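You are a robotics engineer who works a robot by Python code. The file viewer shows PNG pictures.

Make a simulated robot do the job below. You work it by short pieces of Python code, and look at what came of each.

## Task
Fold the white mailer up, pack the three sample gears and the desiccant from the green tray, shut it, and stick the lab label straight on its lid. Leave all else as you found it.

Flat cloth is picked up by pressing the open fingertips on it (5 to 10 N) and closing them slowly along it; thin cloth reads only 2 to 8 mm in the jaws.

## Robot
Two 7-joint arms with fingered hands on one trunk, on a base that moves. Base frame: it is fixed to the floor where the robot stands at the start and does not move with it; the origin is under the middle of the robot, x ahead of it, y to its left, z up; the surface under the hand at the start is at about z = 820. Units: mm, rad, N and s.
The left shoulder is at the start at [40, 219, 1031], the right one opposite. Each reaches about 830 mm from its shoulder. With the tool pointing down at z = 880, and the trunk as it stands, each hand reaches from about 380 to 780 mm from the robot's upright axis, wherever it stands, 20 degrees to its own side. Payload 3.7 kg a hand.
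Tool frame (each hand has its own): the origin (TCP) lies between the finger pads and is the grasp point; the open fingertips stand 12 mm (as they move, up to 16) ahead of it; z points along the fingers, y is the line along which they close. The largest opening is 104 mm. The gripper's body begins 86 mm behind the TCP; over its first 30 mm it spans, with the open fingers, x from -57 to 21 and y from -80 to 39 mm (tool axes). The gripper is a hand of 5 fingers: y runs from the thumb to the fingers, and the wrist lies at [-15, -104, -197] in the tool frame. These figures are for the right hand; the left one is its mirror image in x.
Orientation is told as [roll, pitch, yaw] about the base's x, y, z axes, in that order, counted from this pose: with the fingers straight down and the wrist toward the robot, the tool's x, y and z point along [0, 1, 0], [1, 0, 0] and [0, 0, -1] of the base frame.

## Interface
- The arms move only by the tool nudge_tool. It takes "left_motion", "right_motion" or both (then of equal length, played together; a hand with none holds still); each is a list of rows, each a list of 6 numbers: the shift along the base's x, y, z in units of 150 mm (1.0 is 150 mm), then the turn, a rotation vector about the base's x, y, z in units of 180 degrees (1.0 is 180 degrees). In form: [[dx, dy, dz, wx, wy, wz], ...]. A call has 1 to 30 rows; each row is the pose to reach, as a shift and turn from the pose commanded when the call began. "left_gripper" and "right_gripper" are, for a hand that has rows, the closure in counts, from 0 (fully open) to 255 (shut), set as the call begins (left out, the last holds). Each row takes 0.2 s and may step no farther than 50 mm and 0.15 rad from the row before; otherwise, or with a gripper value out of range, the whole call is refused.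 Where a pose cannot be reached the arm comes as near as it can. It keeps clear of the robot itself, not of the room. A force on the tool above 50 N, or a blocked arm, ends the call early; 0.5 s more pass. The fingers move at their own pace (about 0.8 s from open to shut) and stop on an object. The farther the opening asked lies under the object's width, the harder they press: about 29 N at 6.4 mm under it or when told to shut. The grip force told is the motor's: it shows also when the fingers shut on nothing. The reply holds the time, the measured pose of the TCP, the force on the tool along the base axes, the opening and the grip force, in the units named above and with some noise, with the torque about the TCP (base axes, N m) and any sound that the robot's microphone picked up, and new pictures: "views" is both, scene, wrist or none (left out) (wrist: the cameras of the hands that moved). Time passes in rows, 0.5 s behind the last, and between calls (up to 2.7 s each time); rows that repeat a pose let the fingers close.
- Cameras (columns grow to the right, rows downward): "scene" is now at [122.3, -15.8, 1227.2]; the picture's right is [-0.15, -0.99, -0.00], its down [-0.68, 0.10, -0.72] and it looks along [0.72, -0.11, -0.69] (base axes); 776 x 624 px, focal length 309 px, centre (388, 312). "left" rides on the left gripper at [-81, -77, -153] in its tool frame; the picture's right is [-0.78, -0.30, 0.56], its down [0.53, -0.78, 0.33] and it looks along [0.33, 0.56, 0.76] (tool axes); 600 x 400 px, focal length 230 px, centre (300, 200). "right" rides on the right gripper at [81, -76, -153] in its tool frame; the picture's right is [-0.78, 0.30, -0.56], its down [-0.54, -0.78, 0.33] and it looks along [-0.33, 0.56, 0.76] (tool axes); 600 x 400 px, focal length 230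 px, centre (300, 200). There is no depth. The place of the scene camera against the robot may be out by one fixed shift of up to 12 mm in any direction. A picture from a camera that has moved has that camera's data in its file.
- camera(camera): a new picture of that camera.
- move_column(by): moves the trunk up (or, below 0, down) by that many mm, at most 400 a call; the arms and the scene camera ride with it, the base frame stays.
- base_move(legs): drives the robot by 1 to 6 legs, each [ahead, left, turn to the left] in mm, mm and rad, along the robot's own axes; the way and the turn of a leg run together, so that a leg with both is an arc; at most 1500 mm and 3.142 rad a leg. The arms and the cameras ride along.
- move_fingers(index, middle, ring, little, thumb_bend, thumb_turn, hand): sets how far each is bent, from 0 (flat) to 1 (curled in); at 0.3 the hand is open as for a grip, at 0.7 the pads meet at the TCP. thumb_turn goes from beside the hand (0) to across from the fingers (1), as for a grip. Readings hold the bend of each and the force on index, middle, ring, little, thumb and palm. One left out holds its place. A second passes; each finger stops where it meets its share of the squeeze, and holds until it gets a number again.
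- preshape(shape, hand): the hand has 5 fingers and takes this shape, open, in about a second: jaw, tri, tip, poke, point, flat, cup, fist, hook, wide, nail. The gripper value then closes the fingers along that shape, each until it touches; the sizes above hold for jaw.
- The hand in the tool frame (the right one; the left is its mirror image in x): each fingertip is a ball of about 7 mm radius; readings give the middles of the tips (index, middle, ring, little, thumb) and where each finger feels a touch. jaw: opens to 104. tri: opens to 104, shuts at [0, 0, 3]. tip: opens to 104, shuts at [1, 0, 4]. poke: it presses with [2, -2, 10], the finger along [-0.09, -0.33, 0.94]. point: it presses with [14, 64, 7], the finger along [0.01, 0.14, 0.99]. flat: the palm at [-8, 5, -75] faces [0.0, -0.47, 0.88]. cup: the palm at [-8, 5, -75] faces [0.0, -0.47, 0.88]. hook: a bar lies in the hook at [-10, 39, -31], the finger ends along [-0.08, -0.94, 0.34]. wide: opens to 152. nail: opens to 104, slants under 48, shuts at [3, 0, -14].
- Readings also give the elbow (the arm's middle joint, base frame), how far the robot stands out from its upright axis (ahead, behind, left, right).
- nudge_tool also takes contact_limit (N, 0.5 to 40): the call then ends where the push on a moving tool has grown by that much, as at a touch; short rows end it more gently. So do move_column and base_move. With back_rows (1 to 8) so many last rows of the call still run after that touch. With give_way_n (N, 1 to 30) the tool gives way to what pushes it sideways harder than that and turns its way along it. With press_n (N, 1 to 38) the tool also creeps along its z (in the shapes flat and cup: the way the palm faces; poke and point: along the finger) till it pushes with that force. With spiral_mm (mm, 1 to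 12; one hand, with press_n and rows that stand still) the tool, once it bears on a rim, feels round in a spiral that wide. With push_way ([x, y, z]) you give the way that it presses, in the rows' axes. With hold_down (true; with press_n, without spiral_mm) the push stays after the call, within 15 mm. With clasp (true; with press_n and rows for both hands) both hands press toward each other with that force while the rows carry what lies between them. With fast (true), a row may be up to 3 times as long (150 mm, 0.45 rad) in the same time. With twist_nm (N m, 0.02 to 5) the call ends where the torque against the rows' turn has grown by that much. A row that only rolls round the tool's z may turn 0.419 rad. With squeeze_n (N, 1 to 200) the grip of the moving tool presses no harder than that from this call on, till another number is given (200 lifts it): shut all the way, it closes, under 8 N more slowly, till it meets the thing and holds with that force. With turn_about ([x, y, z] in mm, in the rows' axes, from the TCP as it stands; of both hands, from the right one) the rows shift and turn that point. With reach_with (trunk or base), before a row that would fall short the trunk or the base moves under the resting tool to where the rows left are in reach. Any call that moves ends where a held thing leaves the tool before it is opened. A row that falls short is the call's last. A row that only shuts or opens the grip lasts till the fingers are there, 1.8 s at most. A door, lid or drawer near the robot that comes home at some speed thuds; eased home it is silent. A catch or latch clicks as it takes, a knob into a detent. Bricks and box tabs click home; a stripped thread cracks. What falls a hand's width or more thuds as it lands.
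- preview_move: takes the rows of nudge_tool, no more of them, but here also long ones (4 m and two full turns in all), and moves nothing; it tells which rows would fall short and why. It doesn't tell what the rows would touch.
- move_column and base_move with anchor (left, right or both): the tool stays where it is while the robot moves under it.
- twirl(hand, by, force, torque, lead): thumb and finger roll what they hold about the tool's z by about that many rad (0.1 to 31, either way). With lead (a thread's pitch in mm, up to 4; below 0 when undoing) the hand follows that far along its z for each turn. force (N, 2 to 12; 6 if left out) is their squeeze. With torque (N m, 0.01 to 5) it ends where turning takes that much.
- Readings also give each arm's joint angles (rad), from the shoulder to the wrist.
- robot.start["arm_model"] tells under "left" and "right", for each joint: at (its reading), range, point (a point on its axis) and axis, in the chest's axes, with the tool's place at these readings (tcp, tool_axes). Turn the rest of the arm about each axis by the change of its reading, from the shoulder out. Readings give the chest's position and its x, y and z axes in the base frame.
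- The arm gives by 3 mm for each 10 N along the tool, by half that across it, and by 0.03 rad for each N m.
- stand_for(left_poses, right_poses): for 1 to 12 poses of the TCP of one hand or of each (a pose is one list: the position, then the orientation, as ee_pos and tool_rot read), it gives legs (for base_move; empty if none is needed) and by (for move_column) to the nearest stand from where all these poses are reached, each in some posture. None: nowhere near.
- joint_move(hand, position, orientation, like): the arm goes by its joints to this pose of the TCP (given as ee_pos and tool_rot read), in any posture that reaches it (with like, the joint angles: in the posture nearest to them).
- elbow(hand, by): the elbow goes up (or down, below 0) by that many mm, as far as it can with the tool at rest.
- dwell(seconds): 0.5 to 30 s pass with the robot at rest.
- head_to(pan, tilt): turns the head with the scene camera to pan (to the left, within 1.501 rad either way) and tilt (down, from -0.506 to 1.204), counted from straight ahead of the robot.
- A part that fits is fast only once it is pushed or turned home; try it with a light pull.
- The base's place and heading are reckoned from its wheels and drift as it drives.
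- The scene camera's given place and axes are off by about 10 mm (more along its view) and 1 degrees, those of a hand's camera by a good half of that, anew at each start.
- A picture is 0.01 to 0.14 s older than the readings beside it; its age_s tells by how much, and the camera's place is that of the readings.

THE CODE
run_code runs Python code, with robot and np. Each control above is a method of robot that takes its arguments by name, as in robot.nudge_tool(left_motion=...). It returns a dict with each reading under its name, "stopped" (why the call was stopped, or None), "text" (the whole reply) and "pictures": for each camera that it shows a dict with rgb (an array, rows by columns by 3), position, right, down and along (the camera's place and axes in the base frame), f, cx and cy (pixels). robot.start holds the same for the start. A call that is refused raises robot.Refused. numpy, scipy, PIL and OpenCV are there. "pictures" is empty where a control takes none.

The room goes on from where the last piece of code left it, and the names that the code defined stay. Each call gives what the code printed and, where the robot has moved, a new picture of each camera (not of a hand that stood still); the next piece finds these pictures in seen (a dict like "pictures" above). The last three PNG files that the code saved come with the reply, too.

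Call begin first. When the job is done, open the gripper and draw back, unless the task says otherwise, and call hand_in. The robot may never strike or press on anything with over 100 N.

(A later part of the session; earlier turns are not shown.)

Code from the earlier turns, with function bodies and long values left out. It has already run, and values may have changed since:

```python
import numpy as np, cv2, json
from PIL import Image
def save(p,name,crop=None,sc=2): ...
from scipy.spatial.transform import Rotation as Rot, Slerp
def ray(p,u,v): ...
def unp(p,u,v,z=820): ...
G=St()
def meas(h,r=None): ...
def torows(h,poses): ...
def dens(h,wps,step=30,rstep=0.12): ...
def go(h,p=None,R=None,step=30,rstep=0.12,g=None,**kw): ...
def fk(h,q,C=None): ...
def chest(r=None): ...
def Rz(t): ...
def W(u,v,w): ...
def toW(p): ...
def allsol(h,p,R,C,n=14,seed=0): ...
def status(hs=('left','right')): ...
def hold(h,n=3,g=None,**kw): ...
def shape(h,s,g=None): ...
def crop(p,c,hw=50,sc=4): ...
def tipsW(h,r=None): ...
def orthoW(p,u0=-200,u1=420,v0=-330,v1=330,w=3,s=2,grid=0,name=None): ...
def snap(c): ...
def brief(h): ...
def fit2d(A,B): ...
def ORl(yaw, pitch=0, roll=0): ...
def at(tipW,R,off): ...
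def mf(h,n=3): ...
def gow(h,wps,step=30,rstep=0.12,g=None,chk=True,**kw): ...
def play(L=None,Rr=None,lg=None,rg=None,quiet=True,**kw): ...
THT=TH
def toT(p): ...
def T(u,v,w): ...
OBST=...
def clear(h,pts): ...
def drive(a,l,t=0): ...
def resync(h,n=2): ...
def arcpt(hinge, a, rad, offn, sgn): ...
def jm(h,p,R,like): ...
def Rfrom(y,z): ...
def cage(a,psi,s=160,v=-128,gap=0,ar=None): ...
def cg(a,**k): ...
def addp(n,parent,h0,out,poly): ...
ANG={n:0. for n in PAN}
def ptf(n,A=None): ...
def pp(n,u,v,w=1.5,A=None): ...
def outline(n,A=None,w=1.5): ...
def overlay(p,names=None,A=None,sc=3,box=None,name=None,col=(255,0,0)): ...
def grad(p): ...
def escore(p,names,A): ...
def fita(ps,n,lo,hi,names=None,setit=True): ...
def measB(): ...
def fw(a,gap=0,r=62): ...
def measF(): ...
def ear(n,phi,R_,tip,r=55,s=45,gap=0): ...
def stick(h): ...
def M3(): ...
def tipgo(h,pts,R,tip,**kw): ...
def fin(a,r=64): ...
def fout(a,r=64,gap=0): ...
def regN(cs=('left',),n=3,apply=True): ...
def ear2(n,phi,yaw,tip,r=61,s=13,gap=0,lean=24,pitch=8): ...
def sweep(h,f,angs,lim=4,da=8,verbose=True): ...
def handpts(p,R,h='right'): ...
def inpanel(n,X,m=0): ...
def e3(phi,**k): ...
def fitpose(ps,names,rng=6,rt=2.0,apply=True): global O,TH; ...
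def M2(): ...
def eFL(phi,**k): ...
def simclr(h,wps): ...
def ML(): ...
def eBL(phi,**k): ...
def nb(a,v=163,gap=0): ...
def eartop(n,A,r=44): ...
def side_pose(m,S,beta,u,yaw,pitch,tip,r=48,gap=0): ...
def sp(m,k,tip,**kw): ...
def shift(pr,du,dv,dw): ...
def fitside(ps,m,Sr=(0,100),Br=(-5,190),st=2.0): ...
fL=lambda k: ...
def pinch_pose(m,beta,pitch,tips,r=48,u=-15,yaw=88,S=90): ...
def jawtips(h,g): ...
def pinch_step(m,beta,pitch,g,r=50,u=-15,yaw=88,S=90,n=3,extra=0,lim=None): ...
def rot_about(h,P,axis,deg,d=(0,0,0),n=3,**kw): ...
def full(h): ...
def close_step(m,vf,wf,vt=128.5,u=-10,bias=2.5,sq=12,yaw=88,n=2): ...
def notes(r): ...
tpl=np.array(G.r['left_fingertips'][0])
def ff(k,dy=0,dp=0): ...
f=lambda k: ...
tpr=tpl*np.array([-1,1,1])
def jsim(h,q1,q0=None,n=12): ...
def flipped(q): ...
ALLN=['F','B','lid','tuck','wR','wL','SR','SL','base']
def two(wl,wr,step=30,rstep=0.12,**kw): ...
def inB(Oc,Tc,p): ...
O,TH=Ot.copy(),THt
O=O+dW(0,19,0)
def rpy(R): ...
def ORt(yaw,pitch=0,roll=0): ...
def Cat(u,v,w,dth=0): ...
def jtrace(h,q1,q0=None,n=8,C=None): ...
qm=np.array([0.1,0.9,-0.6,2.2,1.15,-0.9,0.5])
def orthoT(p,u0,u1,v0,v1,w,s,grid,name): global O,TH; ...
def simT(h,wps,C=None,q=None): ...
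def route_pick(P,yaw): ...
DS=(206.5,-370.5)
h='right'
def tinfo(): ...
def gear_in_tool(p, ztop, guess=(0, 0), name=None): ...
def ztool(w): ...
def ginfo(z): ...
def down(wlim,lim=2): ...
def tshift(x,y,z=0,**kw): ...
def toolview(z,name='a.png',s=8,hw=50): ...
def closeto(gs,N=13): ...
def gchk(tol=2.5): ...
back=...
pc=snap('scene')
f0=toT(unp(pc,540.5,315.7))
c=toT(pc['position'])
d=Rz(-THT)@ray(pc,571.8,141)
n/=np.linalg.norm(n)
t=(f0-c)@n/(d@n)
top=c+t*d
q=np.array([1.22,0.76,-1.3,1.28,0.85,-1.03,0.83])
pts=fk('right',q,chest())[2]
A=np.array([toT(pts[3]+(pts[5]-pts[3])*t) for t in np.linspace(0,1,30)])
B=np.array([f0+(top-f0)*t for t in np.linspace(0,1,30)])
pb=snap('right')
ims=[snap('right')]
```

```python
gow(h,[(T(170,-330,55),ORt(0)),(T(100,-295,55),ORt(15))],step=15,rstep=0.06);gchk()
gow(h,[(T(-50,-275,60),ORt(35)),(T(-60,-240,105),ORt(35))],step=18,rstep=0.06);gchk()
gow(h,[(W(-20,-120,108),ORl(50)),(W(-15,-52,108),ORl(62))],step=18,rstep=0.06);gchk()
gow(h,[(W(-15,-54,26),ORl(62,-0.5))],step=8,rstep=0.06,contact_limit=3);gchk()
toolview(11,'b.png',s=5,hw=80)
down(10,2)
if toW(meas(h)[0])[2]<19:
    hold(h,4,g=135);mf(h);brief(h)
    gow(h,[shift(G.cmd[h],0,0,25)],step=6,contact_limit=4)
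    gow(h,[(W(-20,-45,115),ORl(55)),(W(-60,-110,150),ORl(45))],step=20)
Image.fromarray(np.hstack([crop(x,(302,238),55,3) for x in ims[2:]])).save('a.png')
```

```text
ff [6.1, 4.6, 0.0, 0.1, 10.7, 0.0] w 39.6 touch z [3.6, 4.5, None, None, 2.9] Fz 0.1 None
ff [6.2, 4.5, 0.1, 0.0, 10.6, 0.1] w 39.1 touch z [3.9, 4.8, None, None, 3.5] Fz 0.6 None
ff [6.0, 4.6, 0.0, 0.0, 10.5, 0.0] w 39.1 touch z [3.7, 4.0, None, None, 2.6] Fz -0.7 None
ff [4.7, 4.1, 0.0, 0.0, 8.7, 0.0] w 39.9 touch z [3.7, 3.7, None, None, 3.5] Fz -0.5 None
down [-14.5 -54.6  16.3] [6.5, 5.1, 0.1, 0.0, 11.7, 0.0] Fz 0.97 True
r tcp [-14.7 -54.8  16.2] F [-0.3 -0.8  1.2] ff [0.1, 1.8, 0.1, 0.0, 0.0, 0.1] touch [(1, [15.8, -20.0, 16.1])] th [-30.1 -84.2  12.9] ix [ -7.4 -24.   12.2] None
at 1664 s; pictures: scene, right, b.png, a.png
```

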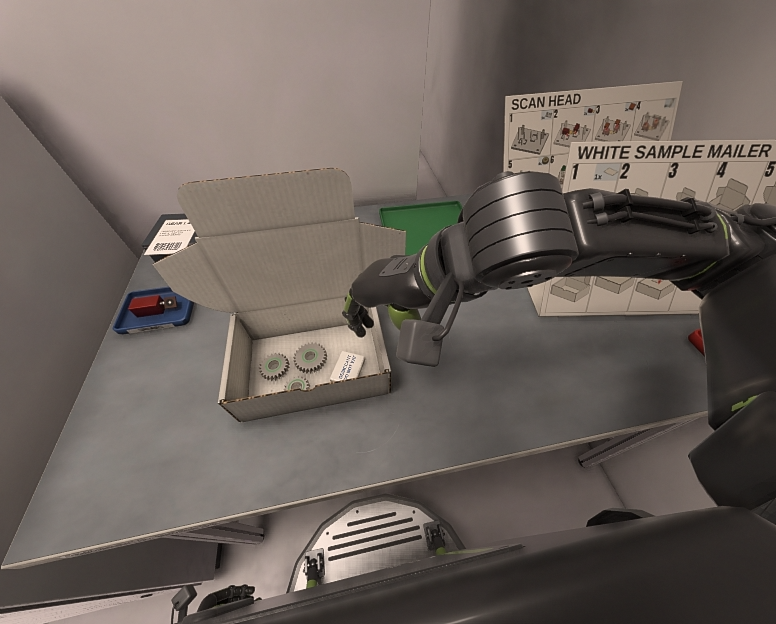

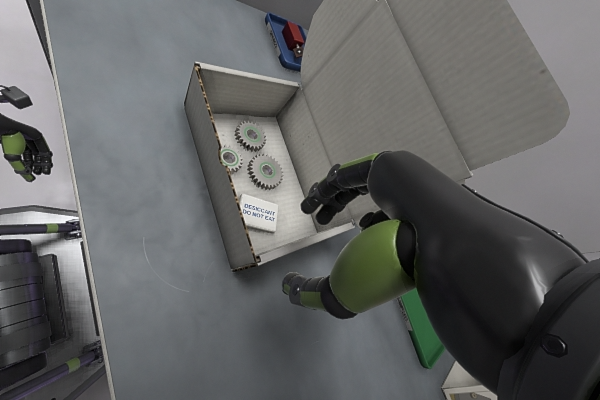

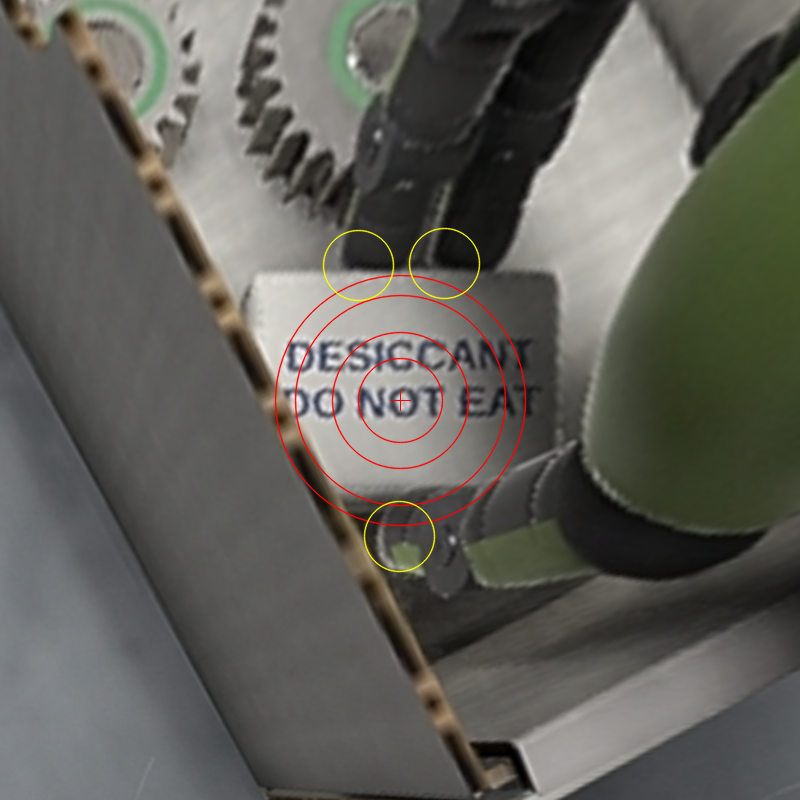

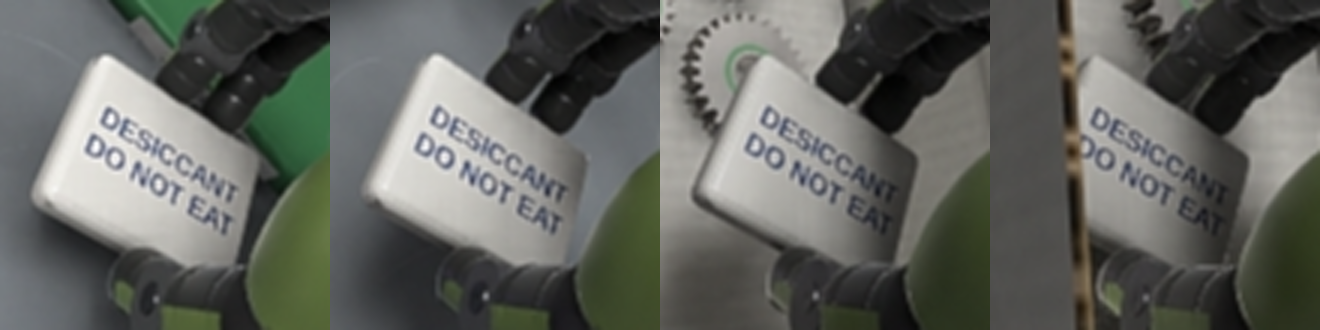

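```python
gow(h,[(W(-5,-60,170),ORl(70,0,0))],step=20)
ps=[snap('scene'),snap('right')]
fitpose(ps,['F','SL','SR','base','lid','tuck','wL','wR'],rng=2,rt=1);print(toT(O),np.degrees(TH-THT))
orthoW(ps[1],-90,90,-130,130,14,4,20,'a.png')
overlay(ps[1],name='b.png',sc=3)
```

```text
pose [ 5.75 -2.5   0.8 ] gain 1.40
[-43.97 -20.2    0.  ] 1.2000000000000002
at 1666 s; pictures: scene, right, a.png, b.png
```

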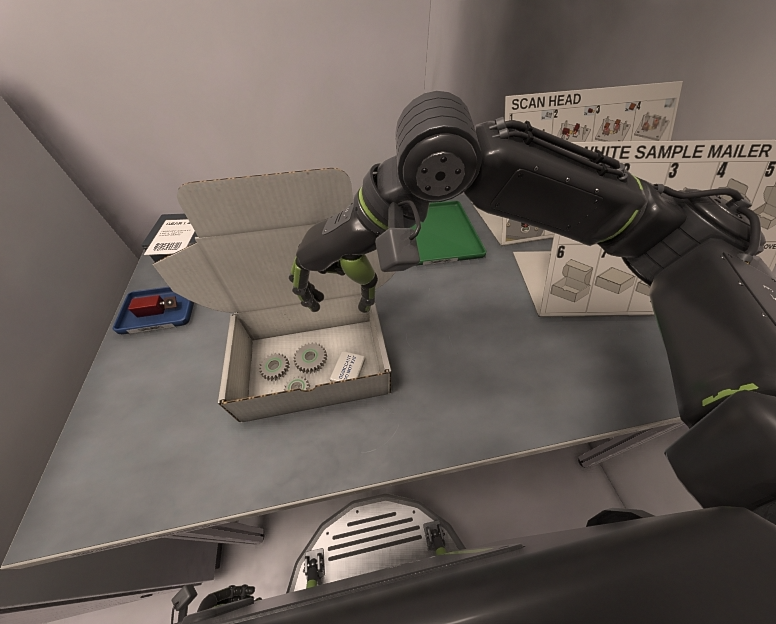

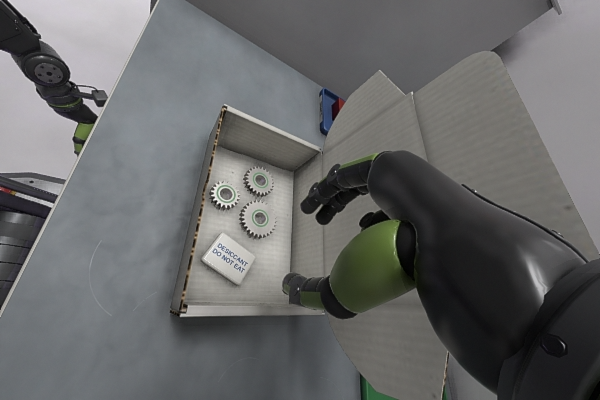

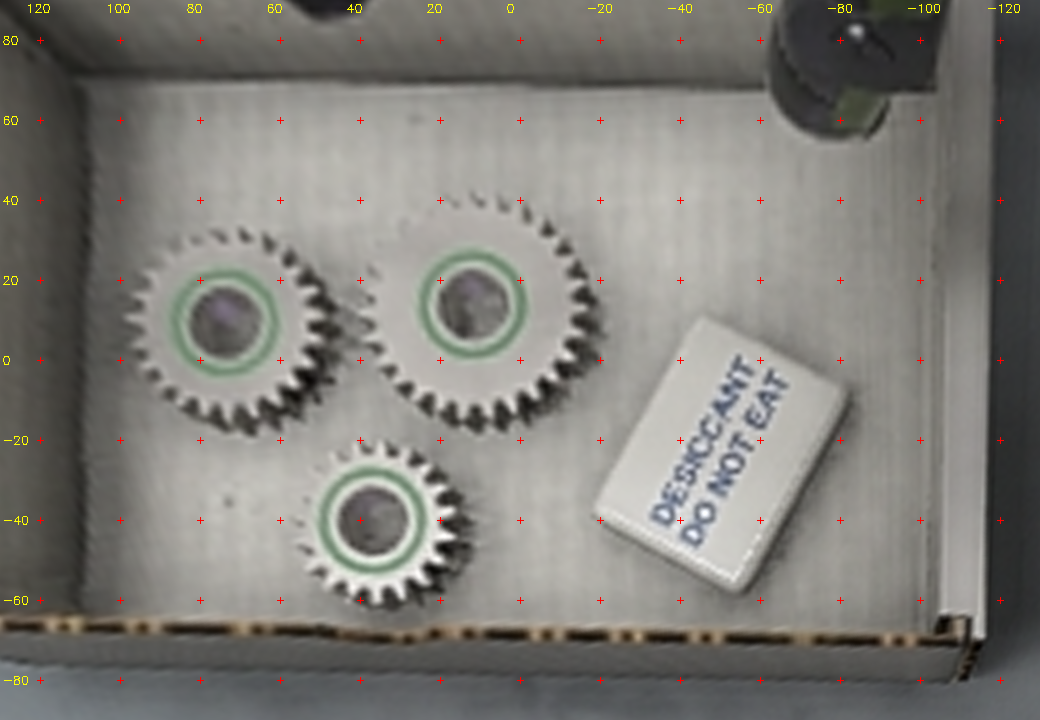

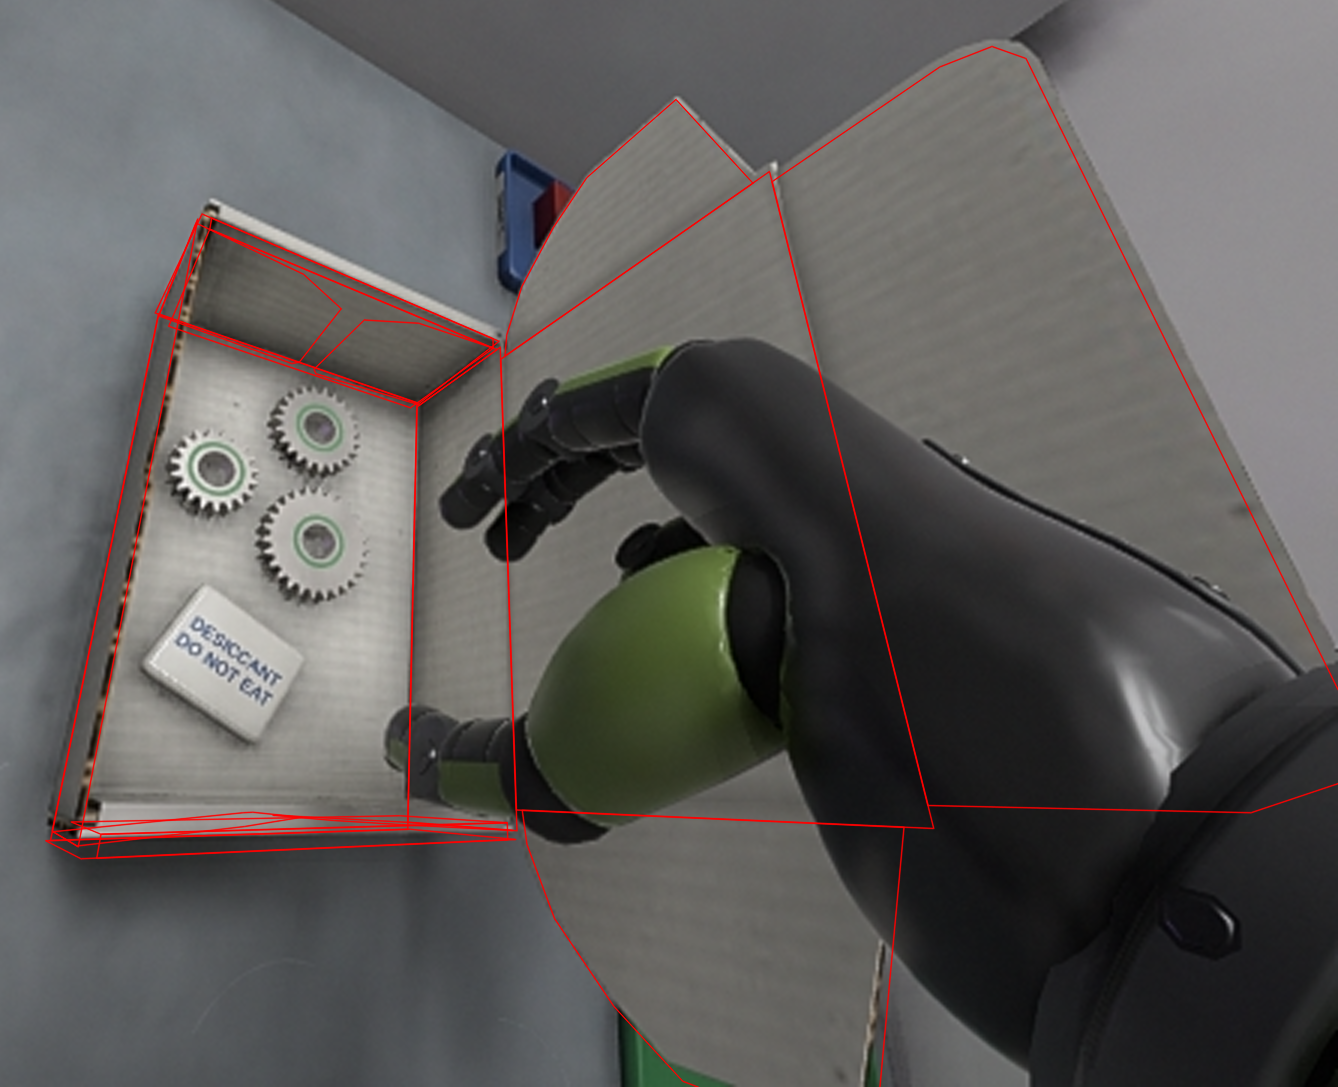

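```python
O=T(-49.5,-17.6,0);TH=THT+np.radians(0.35)
gow(h,[(W(-20,-130,230),ORl(55,-15))],step=20)
drive(-280,0)
r=robot.head_to(pan=0.08,tilt=0.8);G.r=r
def Rhs(yaw,up=0,hand='left'):
    # handshake: fingers (z) horizontal at this yaw, index side up
    s=1 if hand=='left' else -1
    a=np.radians(yaw);e=np.radians(up)
    z=np.array([np.cos(a)*np.cos(e),np.sin(a)*np.cos(e),np.sin(e)]);y=s*np.array([-np.sin(a),np.cos(a),0]);x=np.cross(y,z)
    return Rz(TH)@np.stack([x,y,z],1)
Cs=Cat(-570,-60,310)
RM=Rhs(-15);RP=ORl(55,-19)
print('mandrel')
for q_,pts in allsol('left',at((71,25,205),RM,tpl),RM,Cs,n=24): print(q_,toT(pts[3]).round(),toT(pts[5]).round(),'clr %.0f'%clear('left',pts))
def tuckpt(th,r=55,v=25,gap=0,A=None):
    return pp('tuck',303.5+r,v,-7-gap,{**(A or ANG),'tuck':th})
print('pusher')
simT('right',[(at(tuckpt(0,gap=10)+[0,0,50],RP,tpr),RP)]+[(at(tuckpt(t),RP,tpr),RP) for t in (0,45,104)],Cs)
```

```text
chest [-716.14  -53.26  307.9 ] [-245.4, -286.2, -0.095] None
mandrel
[ 0.51  0.03 -0.73  1.81  2.15  1.35 -0.6 ] [-361.  154.   42.] [-198.  -42.  187.] clr 49
[ 0.35 -0.2  -0.51  1.82 -1.15 -1.08  2.39] [-407.   86.   27.] [-198.  -42.  187.] clr 61
[ 0.39 -0.13 -0.57  1.82 -1.11 -1.16  2.43] [-394.  108.   28.] [-198.  -42.  187.] clr 57
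[ 0.52  0.03 -0.74  1.81  2.16  1.35 -0.59] [-359.  156.   42.] [-198.  -42.  187.] clr 49
pusher
 err 0 clr 219 hand-lid 38 arm-lid 149 q=[ 1.66  0.13 -1.03  0.97  1.48 -1.11 -0.17] elbow=[-218. -307.  350.] wrist=[ -23. -137.  487.]
 err 0 clr 228 hand-lid 35 arm-lid 110 q=[ 1.55  0.2  -1.06  1.14  1.42 -1.04 -0.1 ] elbow=[-219. -328.  315.] wrist=[ -33. -137.  438.]
 err 0 clr 219 hand-lid 7 arm-lid 116 q=[ 1.52  0.29 -1.09  1.39  1.35 -1.05  0.08] elbow=[-224. -356.  305.] wrist=[ -74. -137.  429.]
 err 0 clr 212 hand-lid 1 arm-lid 113 q=[ 1.42  0.36 -1.13  1.56  1.25 -0.99  0.19] elbow=[-232. -376.  274.] wrist=[ -99. -137.  380.]
at 1671 s; pictures: scene, right, left
```

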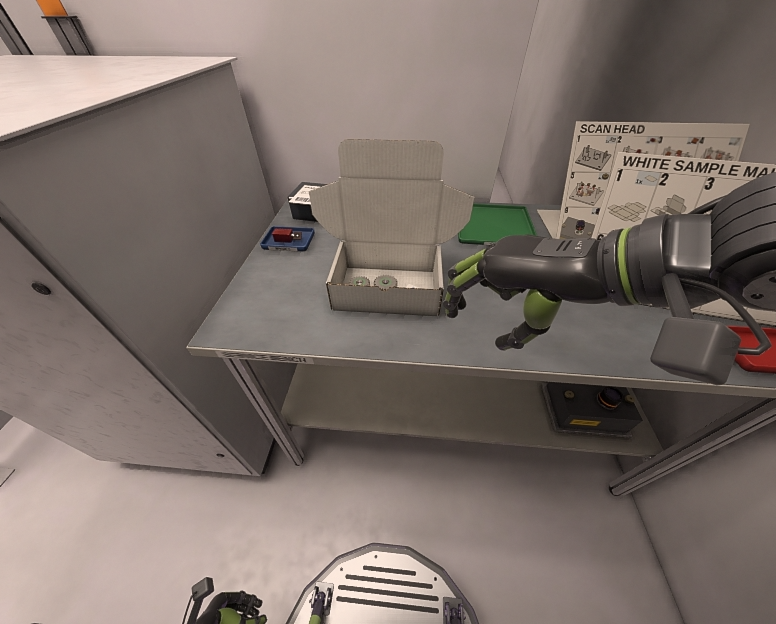

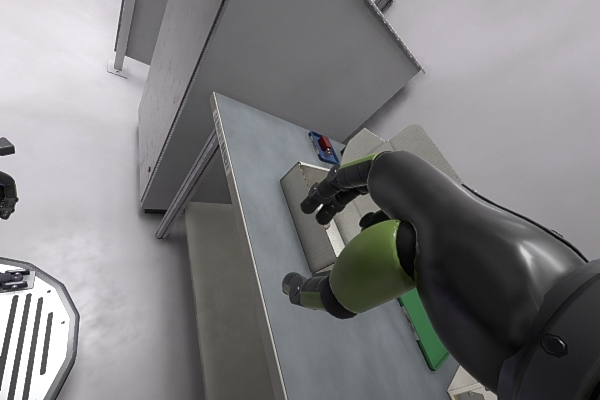

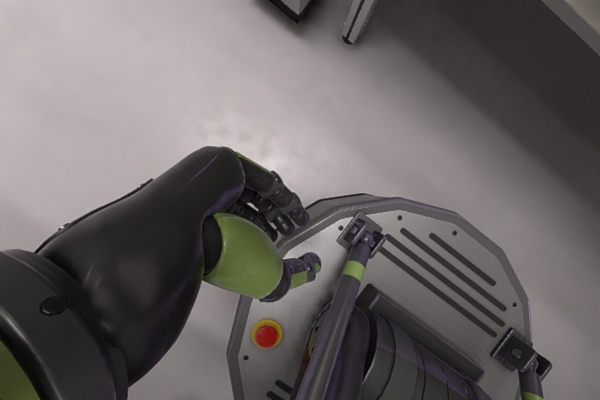

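```python
q0=np.array([1.0,1.0,-1.15,1.9,0.9,-0.75,0.55])
def Rhs2(yaw,rho,up=0): return Rhs(yaw,up)@Rot.from_rotvec([0,0,np.radians(rho)]).as_matrix()
for yaw,rho,up in((-15,0,0),(-30,0,0),(-30,25,0),(-30,45,-10),(-25,90,-30),(-40,0,0)):
    R_=Rhs2(yaw,rho,up);print(yaw,rho,up,'y',(Rz(-TH)@R_[:,1]).round(2))
    simT('left',[(at((-20,60,205),R_,tpl),R_),(at((71,25,205),R_,tpl),R_),(at((70,25,170),R_,tpl),R_)],Cs,q0)
```

```text
-15 0 0 y [0.26 0.97 0.  ]
 err 0 clr 1 hand-lid 13 arm-lid 160 q=[ 0.14 -0.05 -0.62  2.18 -1.14 -1.21  2.31] elbow=[-468.  131.    0.] wrist=[-289.   -8.  187.]
 err 0 clr 58 hand-lid 2 arm-lid 181 q=[ 0.38 -0.15 -0.55  1.82 -1.12 -1.14  2.42] elbow=[-398.  101.   27.] wrist=[-198.  -42.  187.]
 err 0 clr 48 hand-lid 2 arm-lid 181 q=[ 0.33 -0.12 -0.57  1.77 -1.17 -1.1   2.53] elbow=[-412.  110.   20.] wrist=[-199.  -42.  152.]
-30 0 0 y [0.5  0.87 0.  ]
 err 0 clr 0 hand-lid 13 arm-lid 158 q=[ 0.09  0.07 -0.49  2.3  -0.75 -1.    2.17] elbow=[-482.  173.   -3.] wrist=[-295.   51.  187.]
 err 0 clr 58 hand-lid 5 arm-lid 187 q=[ 0.33 -0.03 -0.46  1.95 -0.75 -0.92  2.23] elbow=[-409.  139.   17.] wrist=[-203.   16.  187.]
 err 0 clr 48 hand-lid 8 arm-lid 186 q=[ 0.27 -0.02 -0.46  1.89 -0.83 -0.84  2.32] elbow=[-428.  142.   10.] wrist=[-204.   16.  152.]
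-30 25 0 y [0.45 0.78 0.42]
 err 0 clr 1 hand-lid 14 arm-lid 161 q=[-0.05 -0.03 -0.33  2.21 -0.93 -0.49  1.92] elbow=[-526.  142.   -7.] wrist=[-286.   66.  145.]
 err 0 clr 46 hand-lid 11 arm-lid 176 q=[ 0.21 -0.17 -0.28  1.87 -1.02 -0.42  1.98] elbow=[-446.  100.   10.] wrist=[-195.   31.  145.]
 err 0 clr 29 hand-lid 11 arm-lid 176 q=[ 0.14 -0.25 -0.2   1.8  -1.22 -0.27  2.12] elbow=[-468.   77.   10.] wrist=[-196.   31.  110.]
-30 45 -10 y [0.46 0.55 0.7 ]
 err 0 clr 2 hand-lid 16 arm-lid 164 q=[ 0.07  0.29 -0.44  2.26 -0.84 -0.62  1.74] elbow=[-489.  242.    7.] wrist=[-284.   94.  155.]
 err 0 clr 46 hand-lid 11 arm-lid 174 q=[ 0.32  0.15 -0.46  1.91 -0.86 -0.55  1.78] elbow=[-412.  197.   18.] wrist=[-192.   60.  155.]
 err 0 clr 30 hand-lid 11 arm-lid 174 q=[ 0.24  0.1  -0.41  1.85 -1.03 -0.43  1.89] elbow=[-436.  181.    8.] wrist=[-193.   60.  120.]
-25 90 -30 y [ 0.45 -0.21  0.87]
 err 0 clr 2 hand-lid 20 arm-lid 168 q=[ 0.5   0.87 -0.72  2.32 -0.3  -0.67  1.19] elbow=[-412.  392.  129.] wrist=[-267.  152.  215.]
 err 0 clr 31 hand-lid 8 arm-lid 159 q=[ 0.73  0.66 -0.83  1.98 -0.23 -0.58  1.12] elbow=[-345.  340.  125.] wrist=[-175.  118.  215.]
 err 0 clr 42 hand-lid 8 arm-lid 159 q=[ 0.62  0.62 -0.79  1.94 -0.35 -0.5   1.15] elbow=[-362.  332.  103.] wrist=[-176.  118.  180.]
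-40 0 0 y [0.64 0.77 0.  ]
 err 0 clr -0 hand-lid 13 arm-lid 157 q=[ 0.1   0.2  -0.4   2.33 -0.44 -0.9   2.08] elbow=[-481.  213.    1.] wrist=[-290.   90.  187.]
 err 0 clr 57 hand-lid 4 arm-lid 181 q=[ 0.34  0.08 -0.42  1.98 -0.45 -0.82  2.11] elbow=[-406.  176.   18.] wrist=[-199.   55.  187.]
 err 0 clr 47 hand-lid 4 arm-lid 181 q=[ 0.27  0.07 -0.41  1.93 -0.52 -0.71  2.16] elbow=[-428.  173.   10.] wrist=[-200.   55.  152.]
at 1671 s; pictures: none, as the robot has not moved
```

```python
qs=np.array([0.25,0.25,-0.6,2.3,-0.75,-1.0,2.17])
jtrace('left',qm,n=6);print();jtrace('left',qs,qm,n=6);status(['right'])
```

```text
tcp [-618.  209. -403.] wrist [-692.  285. -206.] elbow [-830.  267.   52.] clr 356
  tcp [-490.  169. -337.] wrist [-580.  279. -164.] elbow [-786.  298.   44.] clr 256
  tcp [-411.  123. -253.] wrist [-496.  262. -100.] elbow [-742.  328.   46.] clr 192
  tcp [-379.   80. -169.] wrist [-445.  239.  -26.] elbow [-701.  356.   58.] clr 138
  tcp [-385.   48.  -96.] wrist [-425.  216.   48.] elbow [-664.  383.   78.] clr 124
  tcp [-417.   34.  -39.] wrist [-431.  195.  115.] elbow [-635.  406.  107.] clr 158

  tcp [-417.   34.  -39.] wrist [-431.  195.  115.] elbow [-635.  406.  107.] clr 158
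  tcp [-361.   14.  -27.] wrist [-428.  164.  124.] elbow [-625.  377.   78.] clr 161
  tcp [-303.   -0.   10.] wrist [-427.  135.  138.] elbow [-614.  345.   55.] clr 168
  tcp [-252.   -5.   72.] wrist [-427.  107.  155.] elbow [-603.  309.   36.] clr 179
  tcp [-220.    5.  153.] wrist [-428.   82.  176.] elbow [-591.  271.   22.] clr 194
  tcp [-214.   29.  242.] wrist [-432.   59.  199.] elbow [-580.  232.   14.] clr 210
right tcp [-301.  -126.3  229.2] rpy [ -0.2 -15.2  55.3] elbow [-456. -519.  278.] wrist [-377. -260.  394.] clr 314 q [ 1.33  1.03 -0.93  2.38  1.47 -1.11  0.39]
at 1671 s; pictures: none, as the robot has not moved
```

```python
go('right',T(-300,-290,280),ORt(40,-19));shape('right','poke');tpr=np.array(G.r['right_fingertips'][0])
qw=np.array([1.25,1.2,-1.25,2.25,1.0,-0.85,0.65])
jtrace('left',qw,qm,n=5)
for q_ in (qm,qw):
    p_,R_=fk('left',q_,chest())[:2];jm('left',p_,R_,q_)
shape('left','poke');tpl=np.array(G.r['left_fingertips'][0])
RM=Rhs(-30)
simT('left',[(T(-220,50,240),RM)])
pv=robot.preview_move(left_motion=torows('left',dens('left',[(T(-220,50,240),RM)])));print(pv['text'])
```

```text
right poke None w 0.3 tips [[1.7, 5.4, 4.9], [-9.3, -3.9, -42.2], [-25.2, -6.6, -50.9], [-38.4, -8.4, -54.2], [9.8, -0.4, -38.9]] bend [0.66, 0.9, 0.93, 0.92, 1.0, 0.96]
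  tcp [-417.   34.  -40.] wrist [-431.  196.  115.] elbow [-635.  407.  107.] clr 158
  tcp [-370.   43.   -4.] wrist [-404.  191.  160.] elbow [-587.  420.  140.] clr 166
  tcp [-327.   61.   36.] wrist [-387.  193.  207.] elbow [-555.  432.  183.] clr 147
  tcp [-288.   85.   84.] wrist [-378.  200.  253.] elbow [-541.  443.  230.] clr 132
  tcp [-256.  115.  138.] wrist [-378.  213.  299.] elbow [-544.  453.  274.] clr 127
None
left tcp [-367.1   53.6  -40.4] rpy [-38.7   5.7 -28.5] elbow [-583.  429.  108.] wrist [-382.  216.  115.] clr 159 q [ 0.09  0.91 -0.59  2.21  1.14 -0.89  0.51]
None
left tcp [-203.2  133.3  135.7] rpy [ -0.9 -16.1 -32.7] elbow [-490.  474.  269.] wrist [-326.  233.  298.] clr 126 q [ 1.21  1.2  -1.2   2.25  1.01 -0.86  0.63]
left poke None w 0.0 tips [[-1.9, 3.3, 3.9], [8.8, -3.5, -42.1], [24.1, -7.4, -49.8], [38.1, -9.1, -55.5], [-12.2, 0.9, -38.6]] bend [0.69, 0.9, 0.91, 0.92, 1.0, 0.94]
 err 0 clr 128 hand-lid 218 arm-lid 380 q=[ 0.5   0.44 -0.82  2.37 -0.63 -1.47  2.48] elbow=[-519.  286.   57.] wrist=[-443.   57.  225.]
every row is in reach
left fingertips at the last pose, as now bent (base frame): [[260.0, -219.0, 1063.0], [217.0, -200.0, 1052.0], [210.0, -198.0, 1036.0], [203.0, -196.0, 1023.0], [223.0, -197.0, 1072.0]]
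at 1682 s; pictures: scene, right, left
```

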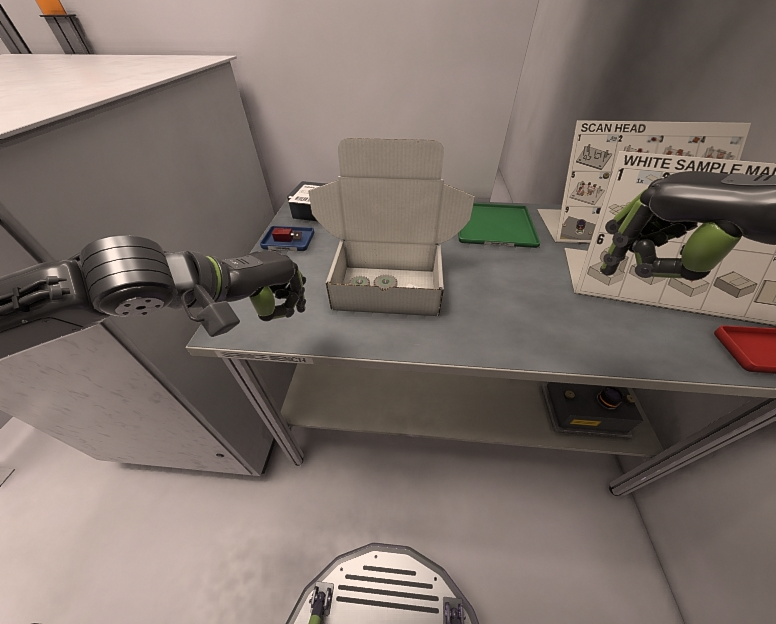

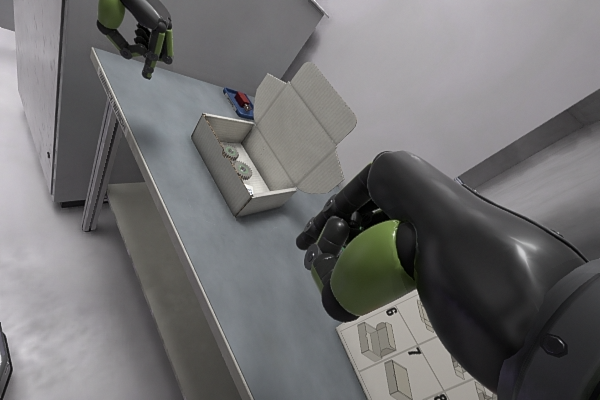

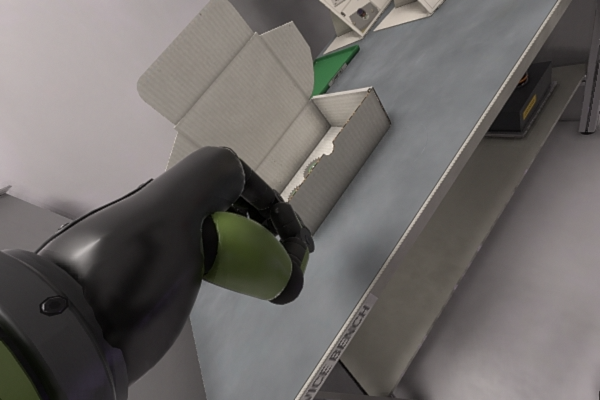

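```python
go('left',T(-240,70,240),RM,rstep=0.1);status(['left'])
ps=[snap('scene'),snap('right')];fitpose(ps,ALLN,rng=6,rt=1);print(toT(O),np.degrees(TH-THT))
drive(135,-5)
resync('left');resync('right');status()
ps=[snap('scene'),snap('right'),snap('left')];fitpose(ps[:2],ALLN,rng=4,rt=1);print(toT(O),np.degrees(TH-THT))
overlay(ps[0],name='a.png',sc=3);overlay(ps[1],name='b.png',sc=3);overlay(ps[2],name='c.png',sc=2)
print(G.r['left_fingertips'],G.r['right_fingertips'])
```

```text
Traceback (most recent call last):
  File "code171", line 1, in <module>
    go('left',T(-240,70,240),RM,rstep=0.1);status(['left'])
    ~~^^^^^^^^^^^^^^^^^^^^^^^^^^^^^^^^^^^^
  File "code4", line 57, in go
    return gow(h,[(p,R)],step,rstep,g,**kw)
  File "code39", line 15, in gow
    if chk and (np.linalg.norm(ps[-1][0]-G.cmd[h][0])>8 or len(ps)>4): check(h,ps)
                                                                       ~~~~~^^^^^^
  File "code39", line 12, in check
    if worst>4 or clr<min(minclr,c0-3): raise Abort('%s reach err %.0f clr %.0f q=%s elbow=%s'%(h,worst,clr,q,toW(pts[3])))
                                        ^^^^^^^^^^^^^^^^^^^^^^^^^^^^^^^^^^^^^^^^^^^^^^^^^^^^^^^^^^^^^^^^^^^^^^^^^^^^^^^^^^^
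Abort: left reach err 8 clr 128 q=[ 0.44  0.5  -0.78  2.47 -0.61 -1.48  2.47] elbow=[-486.14  326.36   57.06]
at 1682 s; pictures: none, as the robot has not moved
```

```python
go('left',T(-210,70,240),RM,rstep=0.1);status(['left'])
ps=[snap('scene'),snap('right')];fitpose(ps,ALLN,rng=6,rt=1);print(toT(O),np.degrees(TH-THT))
drive(130,-5)
resync('left');resync('right');status()
ps=[snap('scene'),snap('right'),snap('left')];fitpose(ps[:2],ALLN,rng=4,rt=1);print(toT(O),np.degrees(TH-THT))
overlay(ps[0],name='a.png',sc=3);overlay(ps[1],name='b.png',sc=3);overlay(ps[2],name='c.png',sc=2)
print(G.r['left_fingertips'],G.r['right_fingertips'])
```

```text
left tcp [-161.6   87.4  242. ] rpy [-89.4   0.5  60.2] elbow [-473.  323.   65.] wrist [-386.   96.  230.] clr 188 q [ 0.5   0.5  -0.76  2.38 -0.55 -1.44  2.5 ]
pose [ 3.75  5.5  -0.4 ] gain 1.09
[-45.78 -12.08   0.  ] -0.05000000000000007
chest [-579.02  -60.53  309.8 ] [-112.4, -295.3, -0.093] None
left tcp [-35.   75.9 240.7] rpy [-89.8   0.3  60.6] elbow [-347.  313.   67.] wrist [-258.   83.  228.] clr 93 q [ 0.49  0.5  -0.76  2.38 -0.56 -1.43  2.5 ]
right tcp [-122.3 -280.7  278.7] rpy [  0.1 -19.   40.2] elbow [-425. -574.  303.] wrist [-237. -397.  432.] clr 303 q [ 1.27  1.39 -0.76  2.19  1.72 -1.04  0.13]
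pose [ 1.25 -4.    1.1 ] gain 1.07
[-44.54 -16.08   0.  ] 1.0499999999999998
[[-2.3, 0.4, 1.9], [9.5, -4.9, -46.6], [25.1, -6.3, -54.5], [36.4, -9.3, -60.7], [-5.7, -3.4, -40.5]] [[2.5, -0.1, 1.8], [-9.0, -4.2, -47.0], [-25.4, -6.5, -54.9], [-37.1, -6.9, -61.1], [6.6, -2.6, -40.8]]
at 1691 s; pictures: scene, right, left, a.png, b.png, c.png
```

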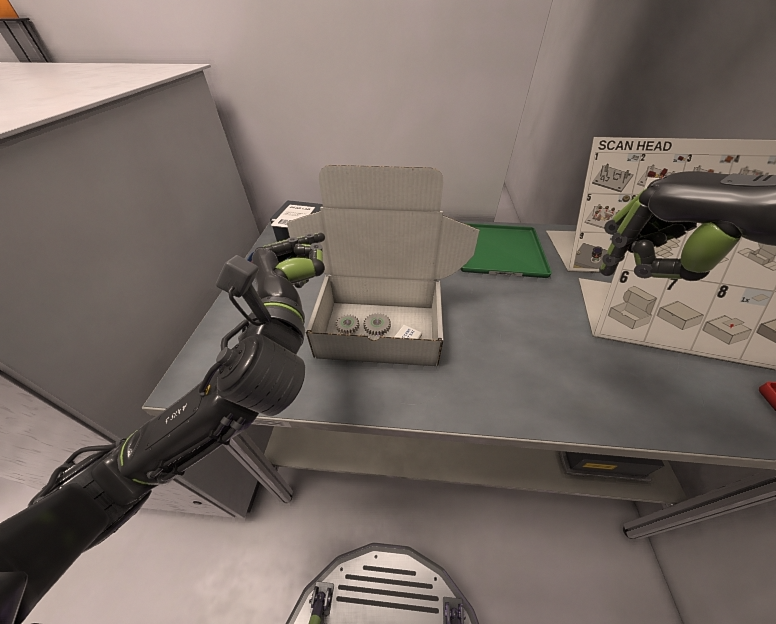

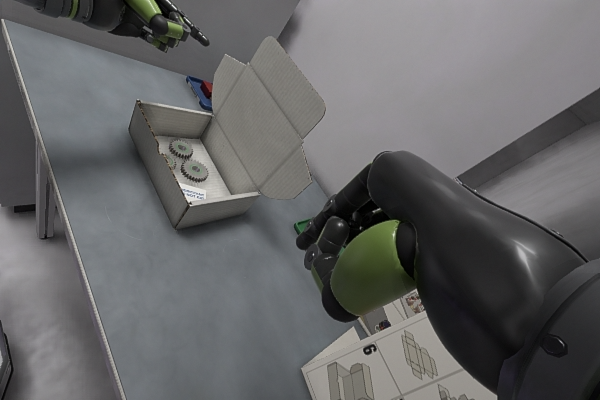

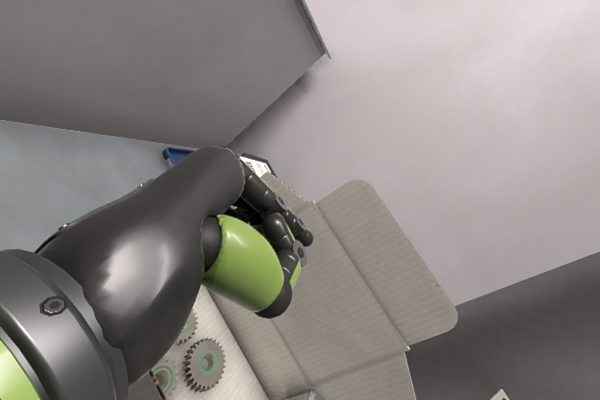

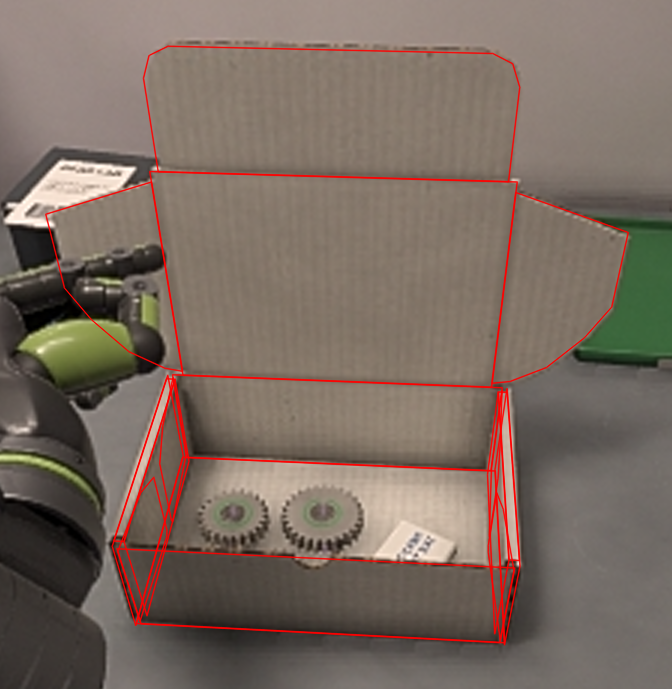

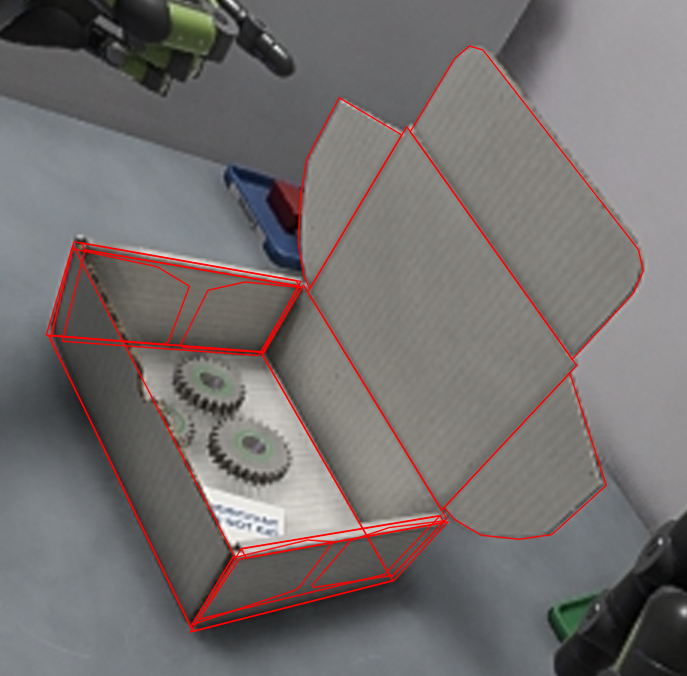

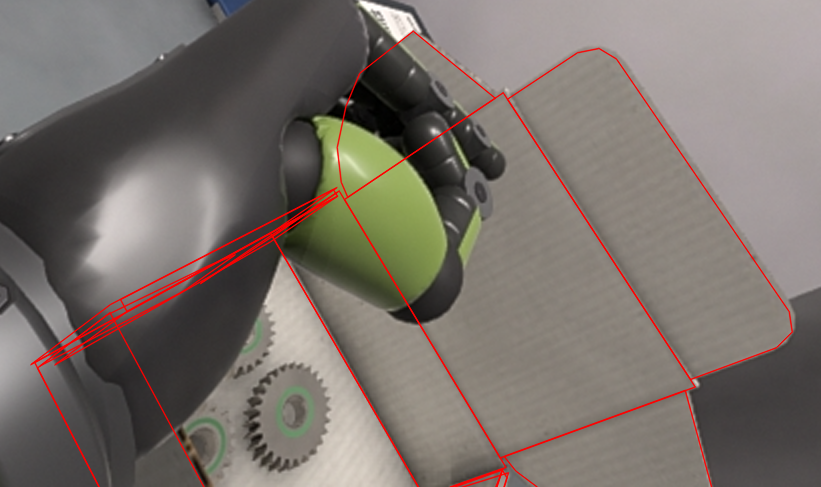

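```python
tpl=np.array([-2.3,0.4,2.2]);tpr=np.array([2.5,0,2.2])
RM=Rhs(-22);RP=ORl(55,-19)
def mand(s,v=25,gap=0,A=None): return at(pp('lid',154.5+s,v,10+gap,A),RM,tpl),RM
def push(th,r=55,v=22,gap=0): return at(tuckpt(th,r,v,gap),RP,tpr),RP
gow('left',[mand(128,gap=40),mand(128,gap=8)],step=15);status(['left'])
wp=[(W(20,-120,345),RP),shift(push(0,gap=12),0,0,50)]
simT('right',wp+[push(0,gap=12)])
gow('right',wp,step=20);status(['right'])
gow('right',[push(0,gap=12)],step=8,contact_limit=2)
resync('left');resync('right');brief('left');brief('right')
```

```text
left tcp [ 66.7  25.6 205.3] rpy [-89.8  -0.2  67.8] elbow [-293.  234.   64.] wrist [-156.    4.  192.] clr 50 q [ 0.64  0.21 -0.84  1.85 -0.77 -1.36  2.63]
 err 0 clr 223 hand-lid 80 arm-lid 251 q=[ 1.57  0.57 -0.91  1.46  1.59 -1.26 -0.11] elbow=[-269. -441.  320.] wrist=[-101. -279.  497.]
 err 0 clr 222 hand-lid 62 arm-lid 150 q=[ 1.68  0.07 -1.    0.82  1.5  -1.12 -0.29] elbow=[-229. -288.  354.] wrist=[ -15. -138.  487.]
 err 0 clr 247 hand-lid 26 arm-lid 105 q=[ 1.58  0.12 -1.03  0.94  1.46 -1.05 -0.25] elbow=[-227. -304.  320.] wrist=[ -15. -138.  437.]
right tcp [109.8  18.8 333.8] rpy [ -0.2 -19.1  55.2] elbow [-186. -271.  351.] wrist [  26. -122.  487.] clr 263 q [ 1.68  0.08 -0.99  0.84  1.5  -1.12 -0.28]
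l tcp [ 66.6  26.8 206. ] F [-0.7 -0.2  0.1] ff [0.1, 0.0, 0.0, 0.0, 0.0, 0.0] touch [] th [ 27.9  38.9 211.8] ix [ 68.5  26.4 208.3] None
r tcp [111.   19.5 289.7] F [0.7 0.3 0.3] ff [0.1, 0.0, 0.0, 0.0, 0.2, 0.0] touch [] th [ 97.   10.  327.2] ix [109.3  21.4 288. ] None
at 1703 s; pictures: scene, right, left
```

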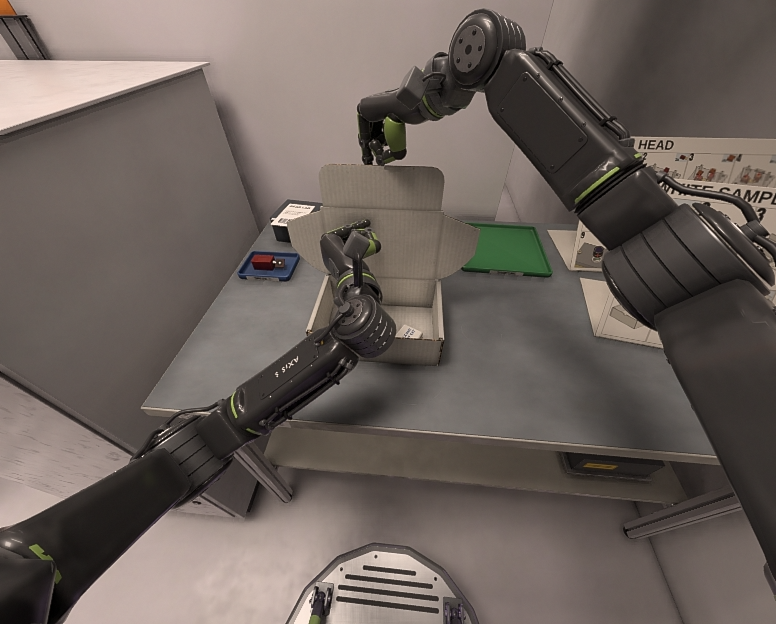

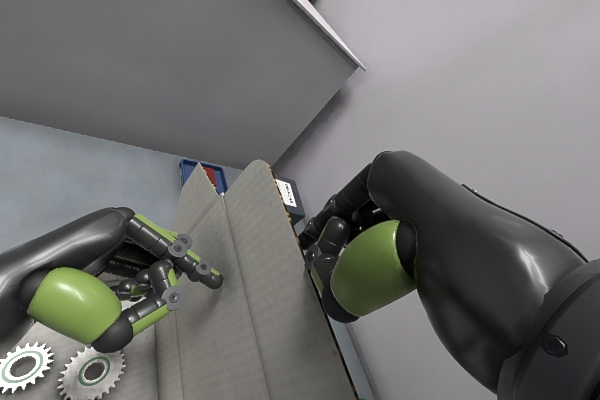

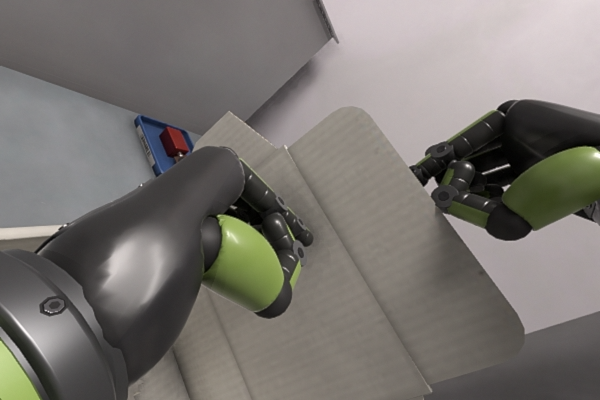

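```python
def b2():
    r=G.r
    for hh in('left','right'):
        p,R=meas(hh);t=r.get(hh+'_touch') or []
        print('   ',hh[0],'tip',tipsW(hh)[0].round(1),'F',(np.array(r.get(hh+'_mean force',r[hh+'_ft_force']))@Rz(TH)).round(1),'ff',r[hh+'_finger forces'],[(i,toW(p+R@np.array(a)).round(1).tolist()) for i,a in enumerate(t) if a is not None],r['stopped'] and r['stopped'][:60])
def h2(n=3): play(L=[G.cmd['left']]*n,Rr=[G.cmd['right']]*n)
two([mand(128,gap=1)],[push(0,gap=2)],step=3,contact_limit=3);h2();b2()
for th in (10,20,30,45):
    two([mand(128,gap=0)],[push(th)],step=3,contact_limit=6);st=G.r['stopped'];h2();print(th);b2()
    if st:break
ps=[snap('scene'),snap('right'),snap('left')]
ANG['tuck']=th
overlay(ps[0],name='a.png',sc=3);overlay(ps[1],name='b.png',sc=2,box=[0,100,600,400])
```

```text
l tip [ 69.3  24.2 207.2] F [-0.9 -0.  -0.1] ff [1.7, 0.1, 0.0, 0.0, 0.0, 0.0] [(0, [78.9, 24.8, 210.5])] None
    r tip [101.2  21.9 284.9] F [0.8 0.3 1. ] ff [0.1, 0.0, 0.0, 0.1, 1.6, 0.0] [(4, [77.7, -1.9, 300.5])] None
10
    l tip [ 73.   24.5 208.6] F [-4.9 -1.6 -1.1] ff [5.0, 0.1, 0.0, 0.1, 0.1, 0.1] [(0, [81.3, 24.8, 211.8])] None
    r tip [ 86.7  21.8 284.4] F [3.  0.3 2.5] ff [0.0, 0.0, 0.0, 0.0, 3.4, 0.1] [(4, [64.9, -0.9, 299.0])] None
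20
    l tip [ 72.9  27.4 208.6] F [-3.6 -0.3 -0.3] ff [2.6, 0.0, 0.0, 0.0, 0.0, 0.0] [(0, [81.9, 27.4, 211.2])] None
    r tip [ 78.6  23.6 281.6] F [ 2.2 -1.2  2.9] ff [3.7, 0.0, 0.0, 0.0, 2.4, 0.0] [(0, [73.1, 23.9, 281.7]), (4, [66.3, -0.9, 298.3])] None
30
    l tip [ 73.   27.8 208.4] F [-5.8  0.6 -0.2] ff [6.1, 0.1, 0.0, 0.0, 0.1, 0.0] [(0, [82.1, 27.6, 210.4])] None
    r tip [ 68.3  22.7 282.2] F [ 3.7 -0.1  3.3] ff [5.4, 0.0, 0.1, 0.0, 2.5, 0.0] [(0, [63.4, 22.6, 279.9]), (4, [54.4, -0.4, 295.1])] None
45
    l tip [ 72.7  25.2 208.8] F [-6.2 -0.8 -0.2] ff [6.0, 0.0, 0.0, 0.1, 0.1, 0.0] [(0, [81.3, 25.8, 211.9])] None
    r tip [ 50.   17.  274.5] F [ 4.1 -0.4  2.4] ff [4.6, 0.0, 0.1, 0.0, 0.0, 0.0] [(0, [46.7, 18.3, 271.4])] None
at 1716 s; pictures: scene, right, left, a.png, b.png
```

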